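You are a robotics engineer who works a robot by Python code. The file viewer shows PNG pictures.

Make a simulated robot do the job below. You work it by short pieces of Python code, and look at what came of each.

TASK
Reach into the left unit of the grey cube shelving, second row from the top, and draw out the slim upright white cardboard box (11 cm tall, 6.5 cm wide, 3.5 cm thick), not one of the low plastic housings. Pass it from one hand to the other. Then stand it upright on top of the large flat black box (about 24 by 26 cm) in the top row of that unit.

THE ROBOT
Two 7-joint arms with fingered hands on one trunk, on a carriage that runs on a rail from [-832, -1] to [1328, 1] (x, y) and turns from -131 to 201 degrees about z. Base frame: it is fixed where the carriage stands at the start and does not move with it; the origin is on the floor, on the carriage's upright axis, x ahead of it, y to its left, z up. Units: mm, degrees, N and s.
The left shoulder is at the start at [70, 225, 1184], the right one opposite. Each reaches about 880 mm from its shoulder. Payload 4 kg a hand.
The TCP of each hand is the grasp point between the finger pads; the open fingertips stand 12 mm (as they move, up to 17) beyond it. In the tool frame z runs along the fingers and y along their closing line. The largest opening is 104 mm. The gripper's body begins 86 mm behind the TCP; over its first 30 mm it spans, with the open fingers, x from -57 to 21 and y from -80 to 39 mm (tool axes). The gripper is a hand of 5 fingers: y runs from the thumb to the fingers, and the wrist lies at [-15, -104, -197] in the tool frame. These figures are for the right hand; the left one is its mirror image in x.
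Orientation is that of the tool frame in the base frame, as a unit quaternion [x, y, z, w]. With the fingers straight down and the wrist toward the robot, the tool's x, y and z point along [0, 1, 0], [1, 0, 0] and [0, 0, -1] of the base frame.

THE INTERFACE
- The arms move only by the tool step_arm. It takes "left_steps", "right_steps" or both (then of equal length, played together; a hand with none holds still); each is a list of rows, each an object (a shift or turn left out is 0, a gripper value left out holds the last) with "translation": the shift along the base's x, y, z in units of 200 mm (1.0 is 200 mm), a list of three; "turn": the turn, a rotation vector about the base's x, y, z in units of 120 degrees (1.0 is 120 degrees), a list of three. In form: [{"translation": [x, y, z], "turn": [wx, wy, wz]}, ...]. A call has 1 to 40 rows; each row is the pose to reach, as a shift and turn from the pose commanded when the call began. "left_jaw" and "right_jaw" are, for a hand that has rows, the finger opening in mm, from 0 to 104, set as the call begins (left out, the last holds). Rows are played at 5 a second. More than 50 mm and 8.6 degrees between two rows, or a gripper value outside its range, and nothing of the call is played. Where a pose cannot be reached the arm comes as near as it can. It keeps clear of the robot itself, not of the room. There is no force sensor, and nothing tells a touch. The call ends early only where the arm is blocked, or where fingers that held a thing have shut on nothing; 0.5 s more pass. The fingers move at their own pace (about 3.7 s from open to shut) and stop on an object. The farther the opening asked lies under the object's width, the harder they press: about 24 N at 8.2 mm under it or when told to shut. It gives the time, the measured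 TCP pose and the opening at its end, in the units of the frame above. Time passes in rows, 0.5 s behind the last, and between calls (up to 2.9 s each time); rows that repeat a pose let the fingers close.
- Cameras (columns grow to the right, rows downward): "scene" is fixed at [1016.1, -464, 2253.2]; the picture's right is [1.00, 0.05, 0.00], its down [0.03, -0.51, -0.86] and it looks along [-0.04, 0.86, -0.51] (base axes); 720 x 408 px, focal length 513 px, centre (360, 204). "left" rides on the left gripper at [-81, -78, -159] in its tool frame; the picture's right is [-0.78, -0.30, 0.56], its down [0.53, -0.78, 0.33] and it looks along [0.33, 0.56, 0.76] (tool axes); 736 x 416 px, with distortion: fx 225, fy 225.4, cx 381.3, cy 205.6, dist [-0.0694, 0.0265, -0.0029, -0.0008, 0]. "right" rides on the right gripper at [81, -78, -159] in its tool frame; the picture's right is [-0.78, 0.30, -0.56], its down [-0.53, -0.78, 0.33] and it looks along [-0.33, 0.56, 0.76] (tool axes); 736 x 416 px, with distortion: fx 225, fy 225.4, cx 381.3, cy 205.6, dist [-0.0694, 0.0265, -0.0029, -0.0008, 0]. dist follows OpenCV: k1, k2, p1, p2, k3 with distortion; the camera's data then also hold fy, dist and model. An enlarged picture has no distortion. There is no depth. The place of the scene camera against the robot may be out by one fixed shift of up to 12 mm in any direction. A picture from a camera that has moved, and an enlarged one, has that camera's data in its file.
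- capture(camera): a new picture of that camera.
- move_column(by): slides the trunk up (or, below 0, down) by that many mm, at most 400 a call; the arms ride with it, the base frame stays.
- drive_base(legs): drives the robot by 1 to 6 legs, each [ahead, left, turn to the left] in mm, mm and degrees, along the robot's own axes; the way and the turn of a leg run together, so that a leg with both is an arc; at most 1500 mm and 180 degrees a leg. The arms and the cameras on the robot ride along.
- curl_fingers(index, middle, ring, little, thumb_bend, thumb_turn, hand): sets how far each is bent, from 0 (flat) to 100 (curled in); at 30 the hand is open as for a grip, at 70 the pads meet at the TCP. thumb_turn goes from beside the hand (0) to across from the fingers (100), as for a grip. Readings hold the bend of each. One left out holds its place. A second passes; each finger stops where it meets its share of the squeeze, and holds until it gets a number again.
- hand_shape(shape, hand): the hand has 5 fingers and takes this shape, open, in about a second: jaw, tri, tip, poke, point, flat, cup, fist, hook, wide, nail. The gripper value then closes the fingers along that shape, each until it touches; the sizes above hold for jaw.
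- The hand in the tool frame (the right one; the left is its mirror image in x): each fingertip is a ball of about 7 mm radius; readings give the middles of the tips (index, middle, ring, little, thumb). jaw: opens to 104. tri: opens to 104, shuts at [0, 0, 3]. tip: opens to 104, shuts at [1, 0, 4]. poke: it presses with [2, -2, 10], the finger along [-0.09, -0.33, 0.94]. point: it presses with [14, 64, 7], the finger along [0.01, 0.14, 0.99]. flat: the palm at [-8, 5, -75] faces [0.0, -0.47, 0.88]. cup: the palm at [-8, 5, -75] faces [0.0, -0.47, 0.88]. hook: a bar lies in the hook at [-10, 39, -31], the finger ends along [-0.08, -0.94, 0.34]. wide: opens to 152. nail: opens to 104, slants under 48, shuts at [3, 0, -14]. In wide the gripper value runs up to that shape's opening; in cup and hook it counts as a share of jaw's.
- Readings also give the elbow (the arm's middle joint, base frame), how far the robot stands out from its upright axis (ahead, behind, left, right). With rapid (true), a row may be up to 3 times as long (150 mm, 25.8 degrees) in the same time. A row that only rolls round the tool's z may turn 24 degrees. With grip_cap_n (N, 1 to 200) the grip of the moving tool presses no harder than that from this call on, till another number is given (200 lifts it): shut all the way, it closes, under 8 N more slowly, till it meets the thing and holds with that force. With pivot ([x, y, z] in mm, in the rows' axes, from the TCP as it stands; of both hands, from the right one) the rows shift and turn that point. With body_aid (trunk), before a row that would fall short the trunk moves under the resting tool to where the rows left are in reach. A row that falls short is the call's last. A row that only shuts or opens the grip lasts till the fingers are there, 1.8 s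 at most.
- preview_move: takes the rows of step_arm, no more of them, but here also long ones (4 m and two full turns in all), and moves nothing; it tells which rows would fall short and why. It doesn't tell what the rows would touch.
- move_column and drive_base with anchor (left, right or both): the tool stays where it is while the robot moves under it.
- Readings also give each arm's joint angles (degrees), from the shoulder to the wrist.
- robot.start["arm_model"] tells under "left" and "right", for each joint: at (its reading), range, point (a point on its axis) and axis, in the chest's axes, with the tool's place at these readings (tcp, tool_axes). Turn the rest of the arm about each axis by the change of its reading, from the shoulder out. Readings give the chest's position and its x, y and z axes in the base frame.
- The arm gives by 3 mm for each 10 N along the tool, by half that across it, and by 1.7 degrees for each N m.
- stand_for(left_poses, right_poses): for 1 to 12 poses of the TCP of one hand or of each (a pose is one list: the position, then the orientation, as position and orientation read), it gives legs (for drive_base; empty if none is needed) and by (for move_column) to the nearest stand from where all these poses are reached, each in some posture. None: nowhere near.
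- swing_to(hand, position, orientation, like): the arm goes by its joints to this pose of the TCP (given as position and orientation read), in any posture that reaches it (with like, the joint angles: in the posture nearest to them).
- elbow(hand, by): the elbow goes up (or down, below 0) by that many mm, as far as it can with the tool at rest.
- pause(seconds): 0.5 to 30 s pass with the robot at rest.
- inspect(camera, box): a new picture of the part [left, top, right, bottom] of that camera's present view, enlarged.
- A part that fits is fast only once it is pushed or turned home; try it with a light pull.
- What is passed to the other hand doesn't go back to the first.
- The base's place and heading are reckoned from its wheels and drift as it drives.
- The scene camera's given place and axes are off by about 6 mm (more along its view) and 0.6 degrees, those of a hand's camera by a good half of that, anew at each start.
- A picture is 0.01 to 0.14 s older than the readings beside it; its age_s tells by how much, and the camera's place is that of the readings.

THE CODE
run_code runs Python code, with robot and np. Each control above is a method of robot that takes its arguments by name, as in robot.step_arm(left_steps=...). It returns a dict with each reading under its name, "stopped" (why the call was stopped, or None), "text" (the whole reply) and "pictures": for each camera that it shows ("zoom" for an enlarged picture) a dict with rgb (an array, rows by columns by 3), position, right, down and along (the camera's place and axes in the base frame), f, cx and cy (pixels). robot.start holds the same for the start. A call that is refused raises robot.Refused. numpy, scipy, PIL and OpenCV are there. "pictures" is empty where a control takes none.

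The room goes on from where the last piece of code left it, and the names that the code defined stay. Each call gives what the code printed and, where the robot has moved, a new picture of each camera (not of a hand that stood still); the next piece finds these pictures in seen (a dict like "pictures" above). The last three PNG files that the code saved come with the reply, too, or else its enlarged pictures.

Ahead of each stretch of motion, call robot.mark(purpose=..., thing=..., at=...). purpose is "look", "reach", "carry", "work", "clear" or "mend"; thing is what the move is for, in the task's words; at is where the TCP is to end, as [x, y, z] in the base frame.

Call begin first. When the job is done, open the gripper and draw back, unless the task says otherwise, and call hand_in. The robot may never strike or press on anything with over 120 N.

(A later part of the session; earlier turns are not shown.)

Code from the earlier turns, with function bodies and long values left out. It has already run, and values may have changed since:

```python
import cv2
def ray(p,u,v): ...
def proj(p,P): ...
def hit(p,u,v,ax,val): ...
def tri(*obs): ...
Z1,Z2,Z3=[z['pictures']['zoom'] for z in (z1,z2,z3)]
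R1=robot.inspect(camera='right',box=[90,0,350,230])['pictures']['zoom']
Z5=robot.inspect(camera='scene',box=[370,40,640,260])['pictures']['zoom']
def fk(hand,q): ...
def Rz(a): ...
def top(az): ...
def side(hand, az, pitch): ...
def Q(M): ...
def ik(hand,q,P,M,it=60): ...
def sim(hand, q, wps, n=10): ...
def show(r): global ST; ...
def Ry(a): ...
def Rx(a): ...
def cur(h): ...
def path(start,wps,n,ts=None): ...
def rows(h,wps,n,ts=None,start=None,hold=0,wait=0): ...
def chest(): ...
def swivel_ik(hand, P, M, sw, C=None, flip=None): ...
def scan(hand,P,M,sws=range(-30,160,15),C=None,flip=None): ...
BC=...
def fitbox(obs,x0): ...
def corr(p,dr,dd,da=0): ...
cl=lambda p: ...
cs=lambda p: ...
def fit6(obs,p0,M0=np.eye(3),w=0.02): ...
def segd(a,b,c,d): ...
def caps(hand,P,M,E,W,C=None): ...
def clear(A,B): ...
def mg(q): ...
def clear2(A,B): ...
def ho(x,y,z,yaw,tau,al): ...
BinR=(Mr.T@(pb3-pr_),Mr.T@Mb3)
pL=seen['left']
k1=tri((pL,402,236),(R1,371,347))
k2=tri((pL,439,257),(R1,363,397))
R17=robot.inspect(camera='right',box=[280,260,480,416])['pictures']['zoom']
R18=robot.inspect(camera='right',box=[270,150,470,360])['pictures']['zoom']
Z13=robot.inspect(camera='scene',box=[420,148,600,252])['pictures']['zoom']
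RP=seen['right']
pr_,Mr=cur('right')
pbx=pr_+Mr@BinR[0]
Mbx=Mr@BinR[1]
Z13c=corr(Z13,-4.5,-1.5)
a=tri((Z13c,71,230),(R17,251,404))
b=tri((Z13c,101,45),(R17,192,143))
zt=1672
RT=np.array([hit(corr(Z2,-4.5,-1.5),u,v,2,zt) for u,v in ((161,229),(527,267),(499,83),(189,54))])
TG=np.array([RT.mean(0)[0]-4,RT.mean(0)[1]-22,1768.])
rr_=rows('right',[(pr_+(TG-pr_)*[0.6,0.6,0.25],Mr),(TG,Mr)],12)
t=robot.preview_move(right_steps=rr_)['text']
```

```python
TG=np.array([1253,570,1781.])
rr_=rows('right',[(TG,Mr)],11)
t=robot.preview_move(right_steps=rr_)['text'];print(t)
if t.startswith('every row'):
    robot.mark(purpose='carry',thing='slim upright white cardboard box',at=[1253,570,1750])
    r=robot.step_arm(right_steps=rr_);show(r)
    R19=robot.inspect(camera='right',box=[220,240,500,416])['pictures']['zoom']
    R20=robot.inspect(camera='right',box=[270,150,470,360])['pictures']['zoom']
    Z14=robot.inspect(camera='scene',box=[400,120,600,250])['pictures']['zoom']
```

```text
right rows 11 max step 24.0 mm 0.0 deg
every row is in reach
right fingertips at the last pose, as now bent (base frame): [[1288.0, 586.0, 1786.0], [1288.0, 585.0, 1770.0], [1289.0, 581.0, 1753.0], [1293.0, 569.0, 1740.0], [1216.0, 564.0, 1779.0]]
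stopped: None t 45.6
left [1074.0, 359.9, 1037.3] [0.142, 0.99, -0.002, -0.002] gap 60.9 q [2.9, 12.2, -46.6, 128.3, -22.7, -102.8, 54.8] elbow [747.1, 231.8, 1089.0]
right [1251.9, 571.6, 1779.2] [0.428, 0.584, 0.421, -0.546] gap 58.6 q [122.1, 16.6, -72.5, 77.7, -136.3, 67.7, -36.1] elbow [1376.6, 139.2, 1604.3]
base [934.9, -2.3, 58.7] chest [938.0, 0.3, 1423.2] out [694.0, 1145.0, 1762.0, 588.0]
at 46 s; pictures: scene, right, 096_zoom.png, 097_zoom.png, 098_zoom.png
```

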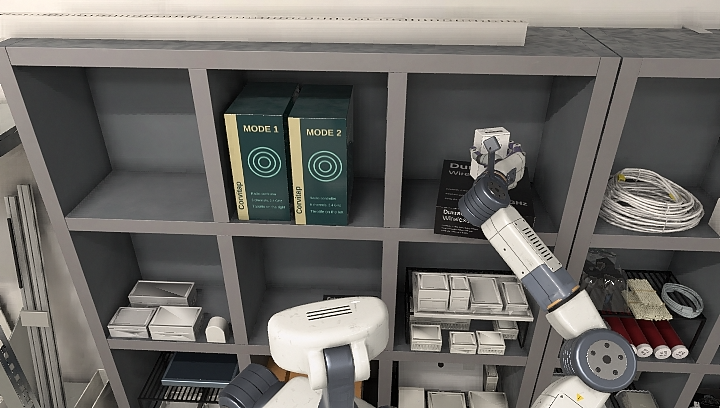

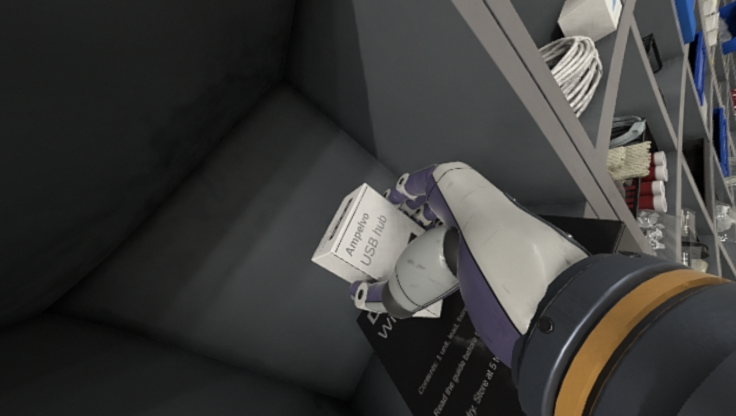

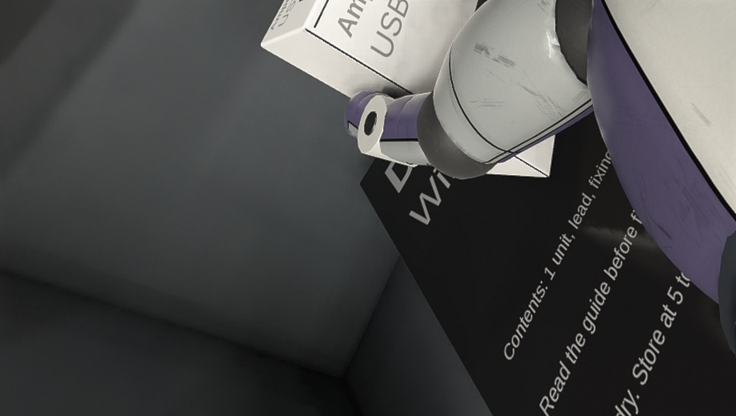

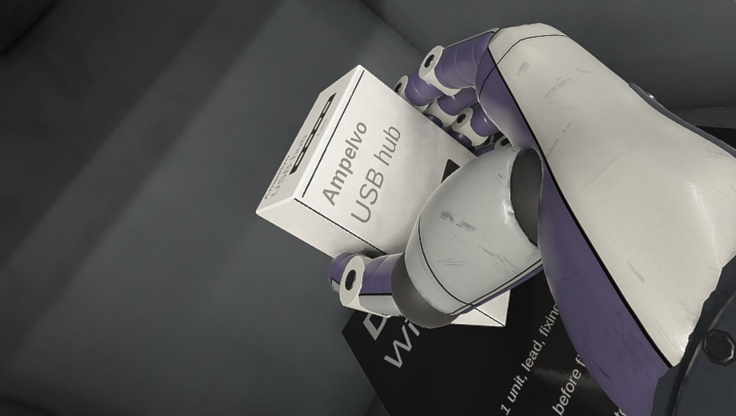

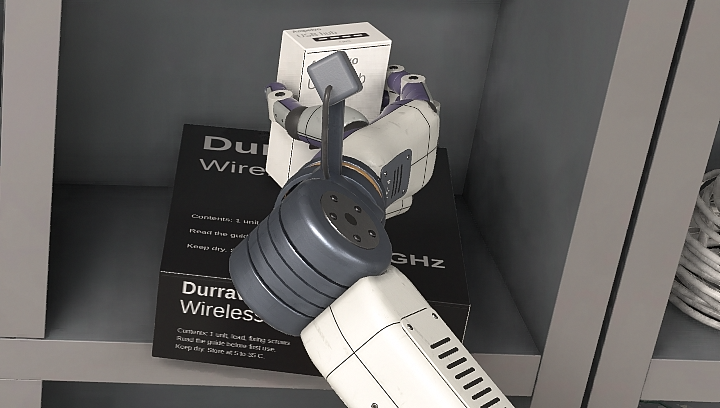

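```python
print('corner',tri((R17,192,143),(R19,360,183)),'C',tri((R17,240,246),(R19,512,352)),'W',tri((R17,213,160),(R19,409,213)))
def ortho(p,z,xs,ys):
    X,Y=np.meshgrid(xs,ys);uv=proj(p,np.stack([X.ravel(),Y.ravel(),np.full(X.size,z)],1)).reshape(*X.shape,2).astype(np.float32)
    return cv2.remap(cv2.cvtColor(p['rgb'],cv2.COLOR_RGB2GRAY),uv[...,0],uv[...,1],cv2.INTER_LINEAR).astype(float)
g17=cv2.cvtColor(R17['rgb'],cv2.COLOR_RGB2GRAY).astype(np.float32);g19=cv2.GaussianBlur(cv2.cvtColor(R19['rgb'],cv2.COLOR_RGB2GRAY).astype(np.float32),(0,0),1.5)
m=np.zeros(g19.shape,np.uint8);cv2.fillPoly(m,[np.array([[575,185],[610,185],[690,310],[690,410],[520,410],[490,350]])],1)
vv,uu=np.nonzero(m)
D=((uu-R19['cx'])/R19['f'])[:,None]*R19['right']+((vv-R19['cy'])/R19['f'])[:,None]*R19['down']+R19['along']
from scipy.ndimage import map_coordinates
for z in range(1664,1694,2):
    P=R19['position']+D*((z-R19['position'][2])/D[:,2])[:,None];uv=proj(R17,P)
    best=max((np.corrcoef(map_coordinates(g17,[uv[:,1]+dv,uv[:,0]],order=1),g19[vv,uu])[0,1],dv) for dv in range(-6,7))
    print(z,np.round(best,2))
pr_,Mr=cur('right')
o20=[(R20,'FRT',(360,65)),(R20,'FLT',(293,199)),(R20,'BLT',(256,212)),(R20,'BRT',(320,93)),(R20,'FLB',(505,326))]
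pb4,Mb4=fit6(o20,pr_+Mr@BinR[0],Mr@BinR[1]);print(pb4,Mb4)
print('FRT of router',tri((seen['right'],622,221),(corr(Z2,-4.5,-1.5),527,267)),[hit(seen['right'],622,221,2,z) for z in (1672,1678,1684)],[hit(R19,360,183,2,z) for z in (1672,1678,1684)])
```

```text
corner (array([1174. ,  698.8, 1690.8]), [0.9, 0.9]) C (array([1167.2,  554.2, 1687.1]), [1.4, 1.4]) W (array([1181.4,  638.8, 1692.4]), [0.1, 0.1])
1664 [0.52 6.  ]
1666 [0.37 6.  ]
1668 [0.11 6.  ]
1670 [-0.11  6.  ]
1672 [-0.17  6.  ]
1674 [-0.17  6.  ]
1676 [-0.17  3.  ]
1678 [-0.14 -6.  ]
1680 [ 0.17 -6.  ]
1682 [ 0.57 -6.  ]
1684 [ 0.62 -4.  ]
1686 [ 0.6 -1. ]
1688 [0.75 3.  ]
1690 [0.79 5.  ]
1692 [0.42 6.  ]
fit [1253.1  571.3 1711.    -0.5    0.3    0.6] res [-0.1 -0.3  0.  -0.2 -0.2  0.6  0.5  0.  -0.2 -0.1]
[1253.117  571.347 1711.018] [[ 0.956 -0.293  0.001]
 [ 0.293  0.956  0.009]
 [-0.003 -0.008  1.   ]]
FRT of router (array([1336.4,  449.8, 1684.9]), [0.2, 0.2]) [array([1345.039,  453.364, 1672.   ]), array([1341.149,  451.733, 1678.   ]), array([1337.259,  450.101, 1684.   ])] [array([1170.04 ,  731.435, 1672.   ]), array([1171.551,  721.221, 1678.   ]), array([1173.062,  711.007, 1684.   ])]
at 46 s; pictures: none, as the robot has not moved
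```

```python
BOXV=[400,270,480,345]
K0=robot.inspect(camera='right',box=BOXV)['pictures']['zoom'];T0=robot.inspect(camera='right',box=[305,175,415,290])['pictures']['zoom']
def shift(a,b,poly):
    ga,gb=[cv2.GaussianBlur(cv2.cvtColor(x['rgb'],cv2.COLOR_RGB2GRAY).astype(np.float32),(0,0),1.2) for x in (a,b)]
    m=np.zeros(ga.shape,np.uint8);cv2.fillPoly(m,[np.array(poly,np.int32)],1)
    return cv2.findTransformECC(ga,gb,np.eye(2,3,dtype=np.float32),cv2.MOTION_TRANSLATION,(3,100,1e-6),m,1)[1][:,2]
poly=proj(T0,[pb4+Mb4@np.array(v) for v in ((-30,-17.5,109),(30,-17.5,109),(30,-17.5,72),(-30,-17.5,72))])
robot.mark(purpose='carry',thing='slim upright white cardboard box',at=[1253,570,1752])
r=robot.step_arm(right_steps=[{'translation':[0,0,-d/200]} for d in (5,12,17,21,23)]);show(r)
T1=robot.inspect(camera='right',box=[305,175,415,290])['pictures']['zoom']
print('box shift px',shift(T0,T1,poly),'f',T1['f'],r['right_fingertips'])
K1=robot.inspect(camera='right',box=BOXV)['pictures']['zoom']
R21=robot.inspect(camera='right',box=[220,240,500,416])['pictures']['zoom']
Z15=robot.inspect(camera='scene',box=[430,125,550,200])['pictures']['zoom']
```

```text
stopped: None t 46.9
left [1074.0, 359.8, 1037.3] [0.142, 0.99, -0.002, -0.002] gap 60.9 q [2.9, 12.2, -46.6, 128.3, -22.7, -102.8, 54.8] elbow [747.1, 231.8, 1089.0]
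right [1252.2, 571.7, 1756.0] [0.427, 0.584, 0.422, -0.546] gap 58.2 q [120.1, 18.2, -73.3, 81.9, -138.4, 68.2, -33.3] elbow [1388.4, 138.7, 1593.0]
base [934.9, -2.3, 58.7] chest [938.0, 0.2, 1423.2] out [694.0, 1145.0, 1762.0, 588.0]
box shift px [ 0.005 -0.018] f 802.0 [[6.2, 37.9, 3.8], [-11.1, 38.7, 3.5], [-27.3, 37.4, -0.1], [-41.5, 37.2, -13.1], [0.0, -37.6, 2.9]]
at 47 s; pictures: scene, right, 104_zoom.png, 105_zoom.png, 106_zoom.png
```

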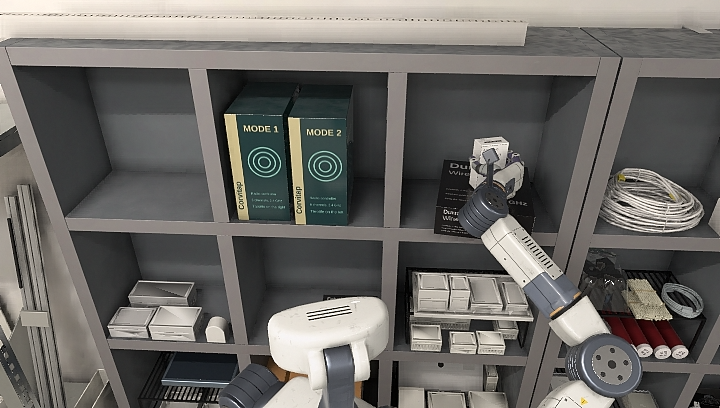

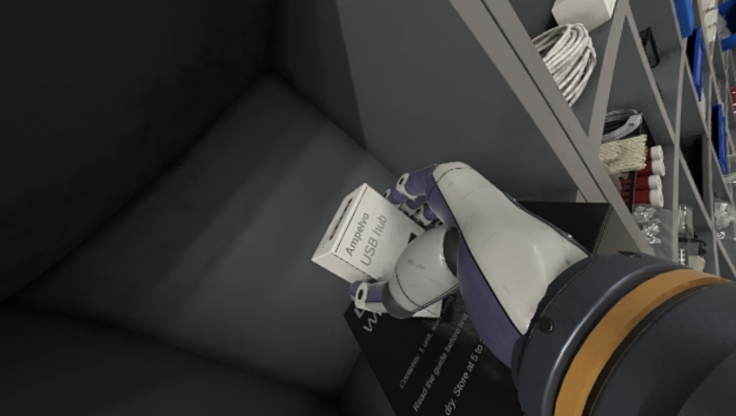

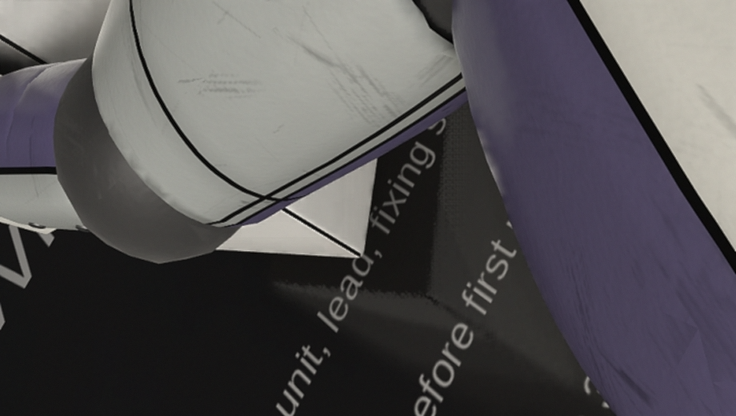

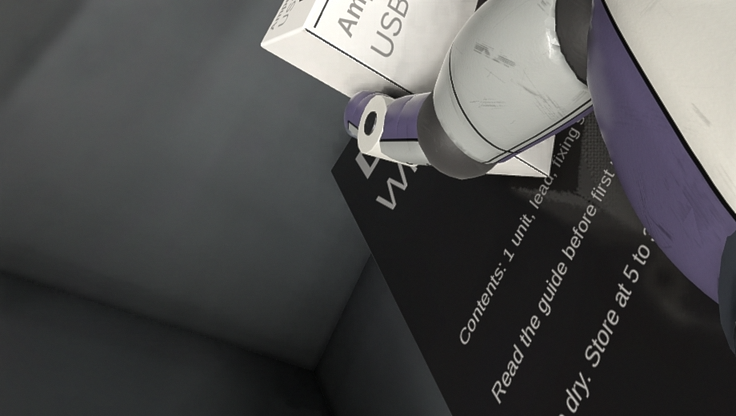

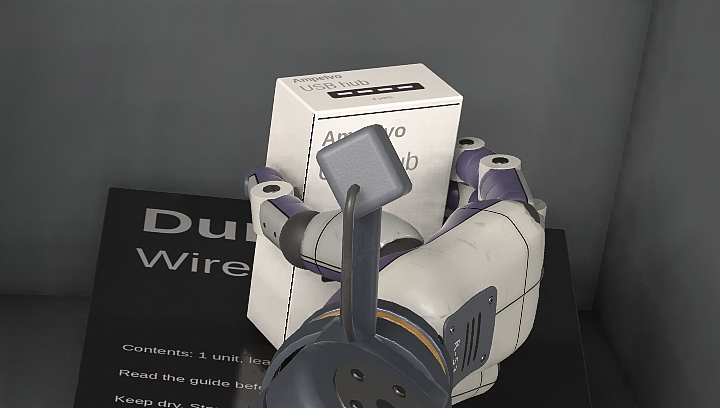

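```python
pr_,Mr=cur('right')
Cn=pb4+Mb4@BC['FLB']+[0,0,-23.2]
Cn=hit(K1,364,257,2,Cn[2]);print(Cn)
for g in range(4,13): print(g,proj(K1,Cn-[0,0,2*g]).round(1))
print('corner',tri((R19,360,183),(R21,331,171)),'C',tri((R19,512,352),(R21,467,338)),tri((R17,240,246),(R21,467,338)))
```

```text
[1227.077  544.924 1688.055]
4 [[396.3 276.6]]
5 [[404.3 281.3]]
6 [[412.1 286.1]]
7 [[419.9 290.8]]
8 [[427.7 295.5]]
9 [[435.3 300.1]]
10 [[443.  304.7]]
11 [[450.5 309.3]]
12 [[458.  313.9]]
corner (array([1171.4,  718.8, 1679.3]), [0.5, 0.5]) C (array([1167.7,  555.6, 1685.8]), [0.4, 0.4]) (array([1166.9,  553.6, 1687.3]), [0.9, 0.9])
at 47 s; pictures: none, as the robot has not moved
```

```python
robot.mark(purpose='carry',thing='slim upright white cardboard box',at=[1252,572,1747])
r=robot.step_arm(right_steps=[{'translation':[0,0,-d/200]} for d in (4,7,9)]);show(r)
T2=robot.inspect(camera='right',box=[305,175,415,290])['pictures']['zoom']
print('box shift px',shift(T0,T2,poly),r['right_fingertips'])
K2=robot.inspect(camera='right',box=BOXV)['pictures']['zoom']
Z16=robot.inspect(camera='scene',box=[430,125,550,200])['pictures']['zoom']
```

```text
stopped: None t 47.8
left [1073.9, 359.8, 1037.4] [0.142, 0.99, -0.002, -0.002] gap 60.9 q [2.9, 12.2, -46.6, 128.3, -22.7, -102.8, 54.8] elbow [747.1, 231.8, 1089.0]
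right [1253.8, 572.0, 1749.4] [0.426, 0.584, 0.422, -0.547] gap 58.4 q [119.4, 18.7, -73.6, 83.3, -139.3, 68.3, -32.2] elbow [1389.2, 139.4, 1590.8]
base [934.9, -2.3, 58.7] chest [937.8, 0.1, 1423.3] out [694.0, 1145.0, 1762.0, 588.0]
box shift px [-0.168 -0.294] [[6.2, 37.9, 3.8], [-11.1, 38.7, 3.5], [-26.9, 38.3, 0.3], [-41.5, 37.2, -13.1], [0.0, -37.6, 2.9]]
at 48 s; pictures: scene, right, 109_zoom.png, 110_zoom.png, 111_zoom.png
```

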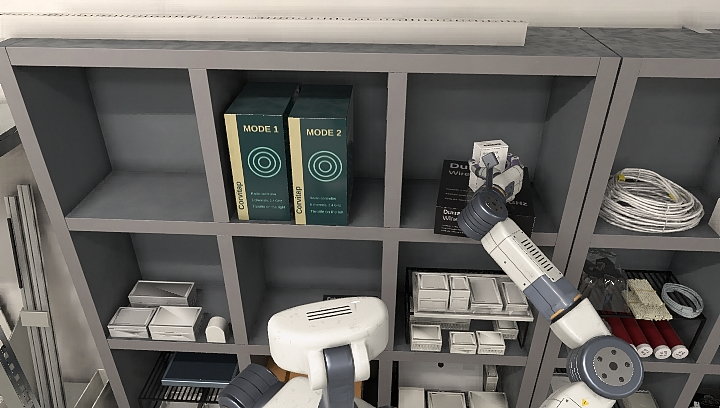

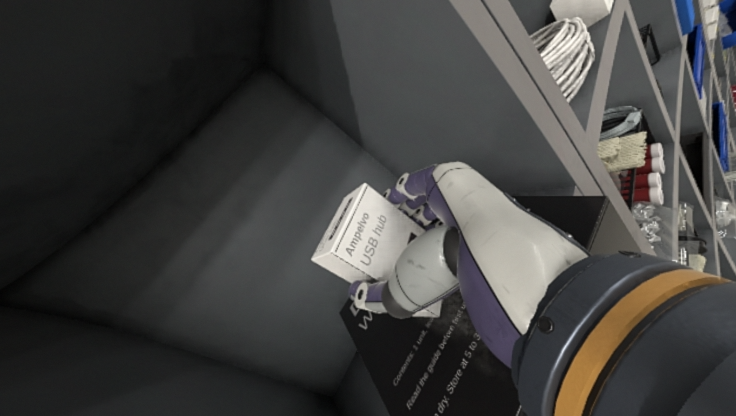

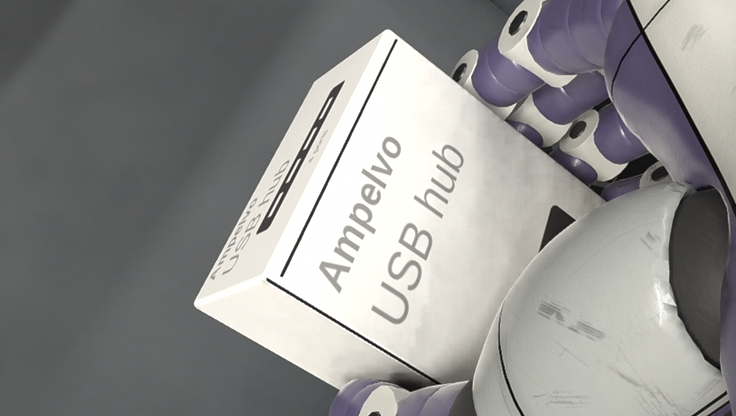

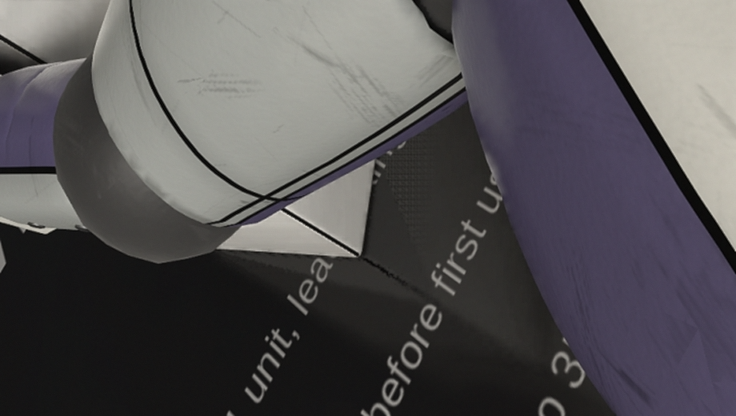

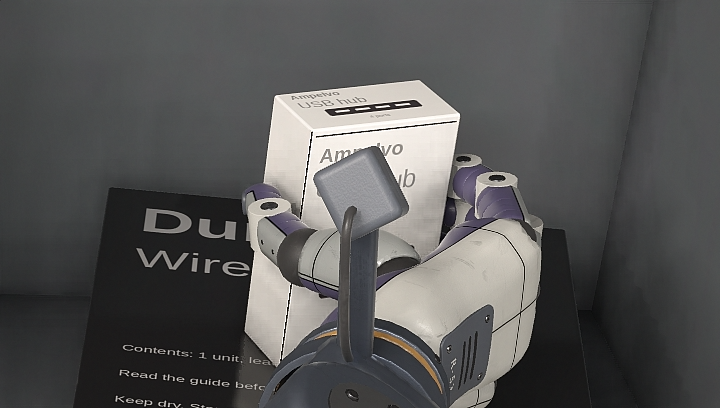

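```python
pr_,Mr=cur('right')
bk=-Mr[:,2].copy();bk[2]=0;bk/=np.linalg.norm(bk)
PE=pr_+bk*175+[0,0,12]
rr_=rows('right',[(PE,Mr)],10,wait=7)
t=robot.preview_move(right_steps=rr_)['text'];print(t)
if t.startswith('every row'):
    robot.mark(purpose='clear',thing='slim upright white cardboard box',at=PE.round().tolist())
    r=robot.step_arm(right_steps=rr_,right_jaw=102);show(r)
    Z17=robot.inspect(camera='scene',box=[400,125,580,255])['pictures']['zoom']
    R22=robot.inspect(camera='right',box=[240,170,480,416])['pictures']['zoom']
    Z18=robot.inspect(camera='scene',box=[90,230,560,408])['pictures']['zoom']
```

```text
right rows 10 max step 23.9 mm 0.0 deg
every row is in reach
right fingertips at the last pose, as now bent (base frame): [[1337.0, 418.0, 1767.0], [1337.0, 417.0, 1750.0], [1339.0, 413.0, 1734.0], [1342.0, 400.0, 1720.0], [1265.0, 396.0, 1759.0]]
stopped: None t 52.6
left [1073.9, 359.8, 1037.3] [0.142, 0.99, -0.002, -0.002] gap 60.9 q [2.9, 12.1, -46.6, 128.4, -22.7, -103.0, 54.7] elbow [748.7, 237.7, 1086.9]
right [1302.5, 403.5, 1760.2] [0.428, 0.584, 0.421, -0.546] gap 94.9 q [123.9, 42.7, -66.3, 108.3, -125.6, 76.9, -35.1] elbow [1459.9, 11.1, 1576.1]
base [934.9, -2.3, 58.7] chest [936.0, 1.4, 1422.5] out [589.0, 1145.0, 1762.0, 588.0]
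at 53 s; pictures: scene, right, 115_zoom.png, 116_zoom.png, 117_zoom.png
```

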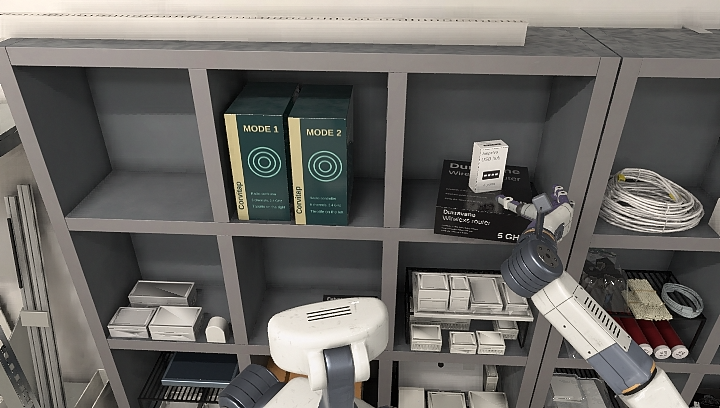

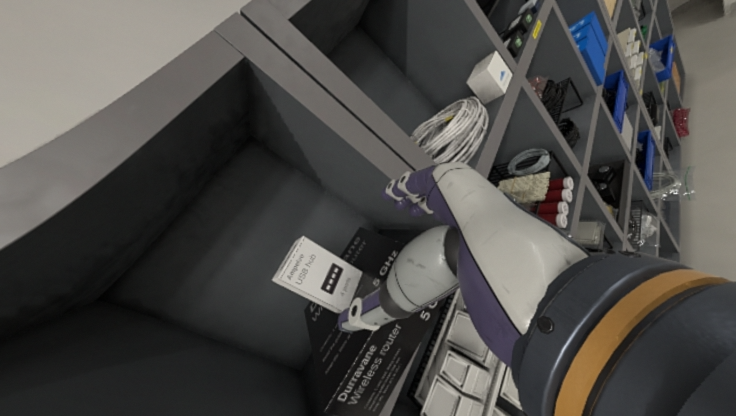

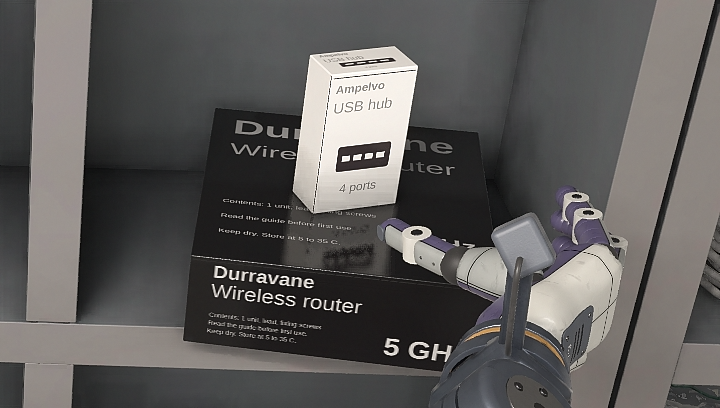

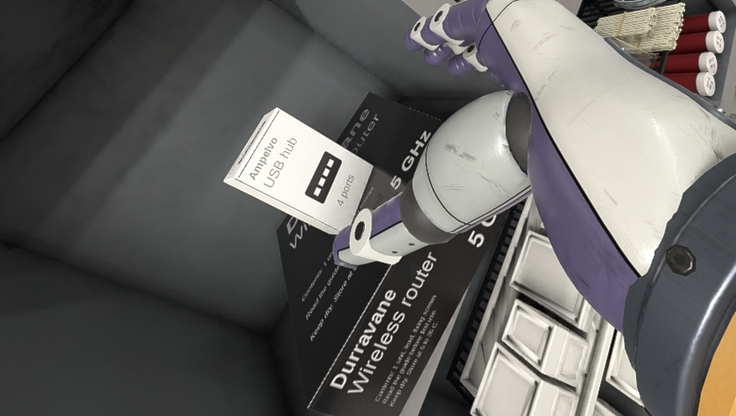

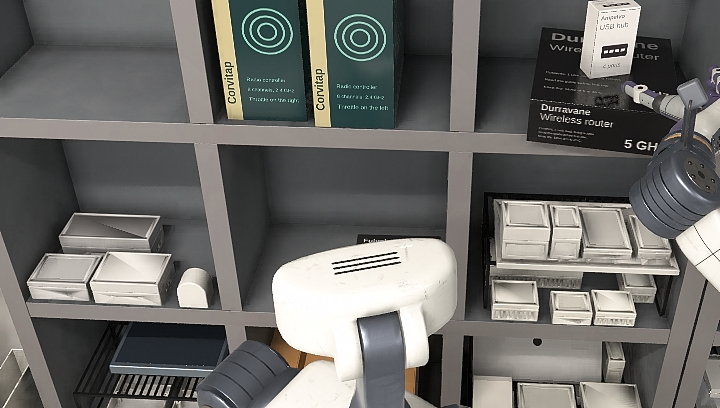

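Request:
hand_in()

```text
Handed in.
```

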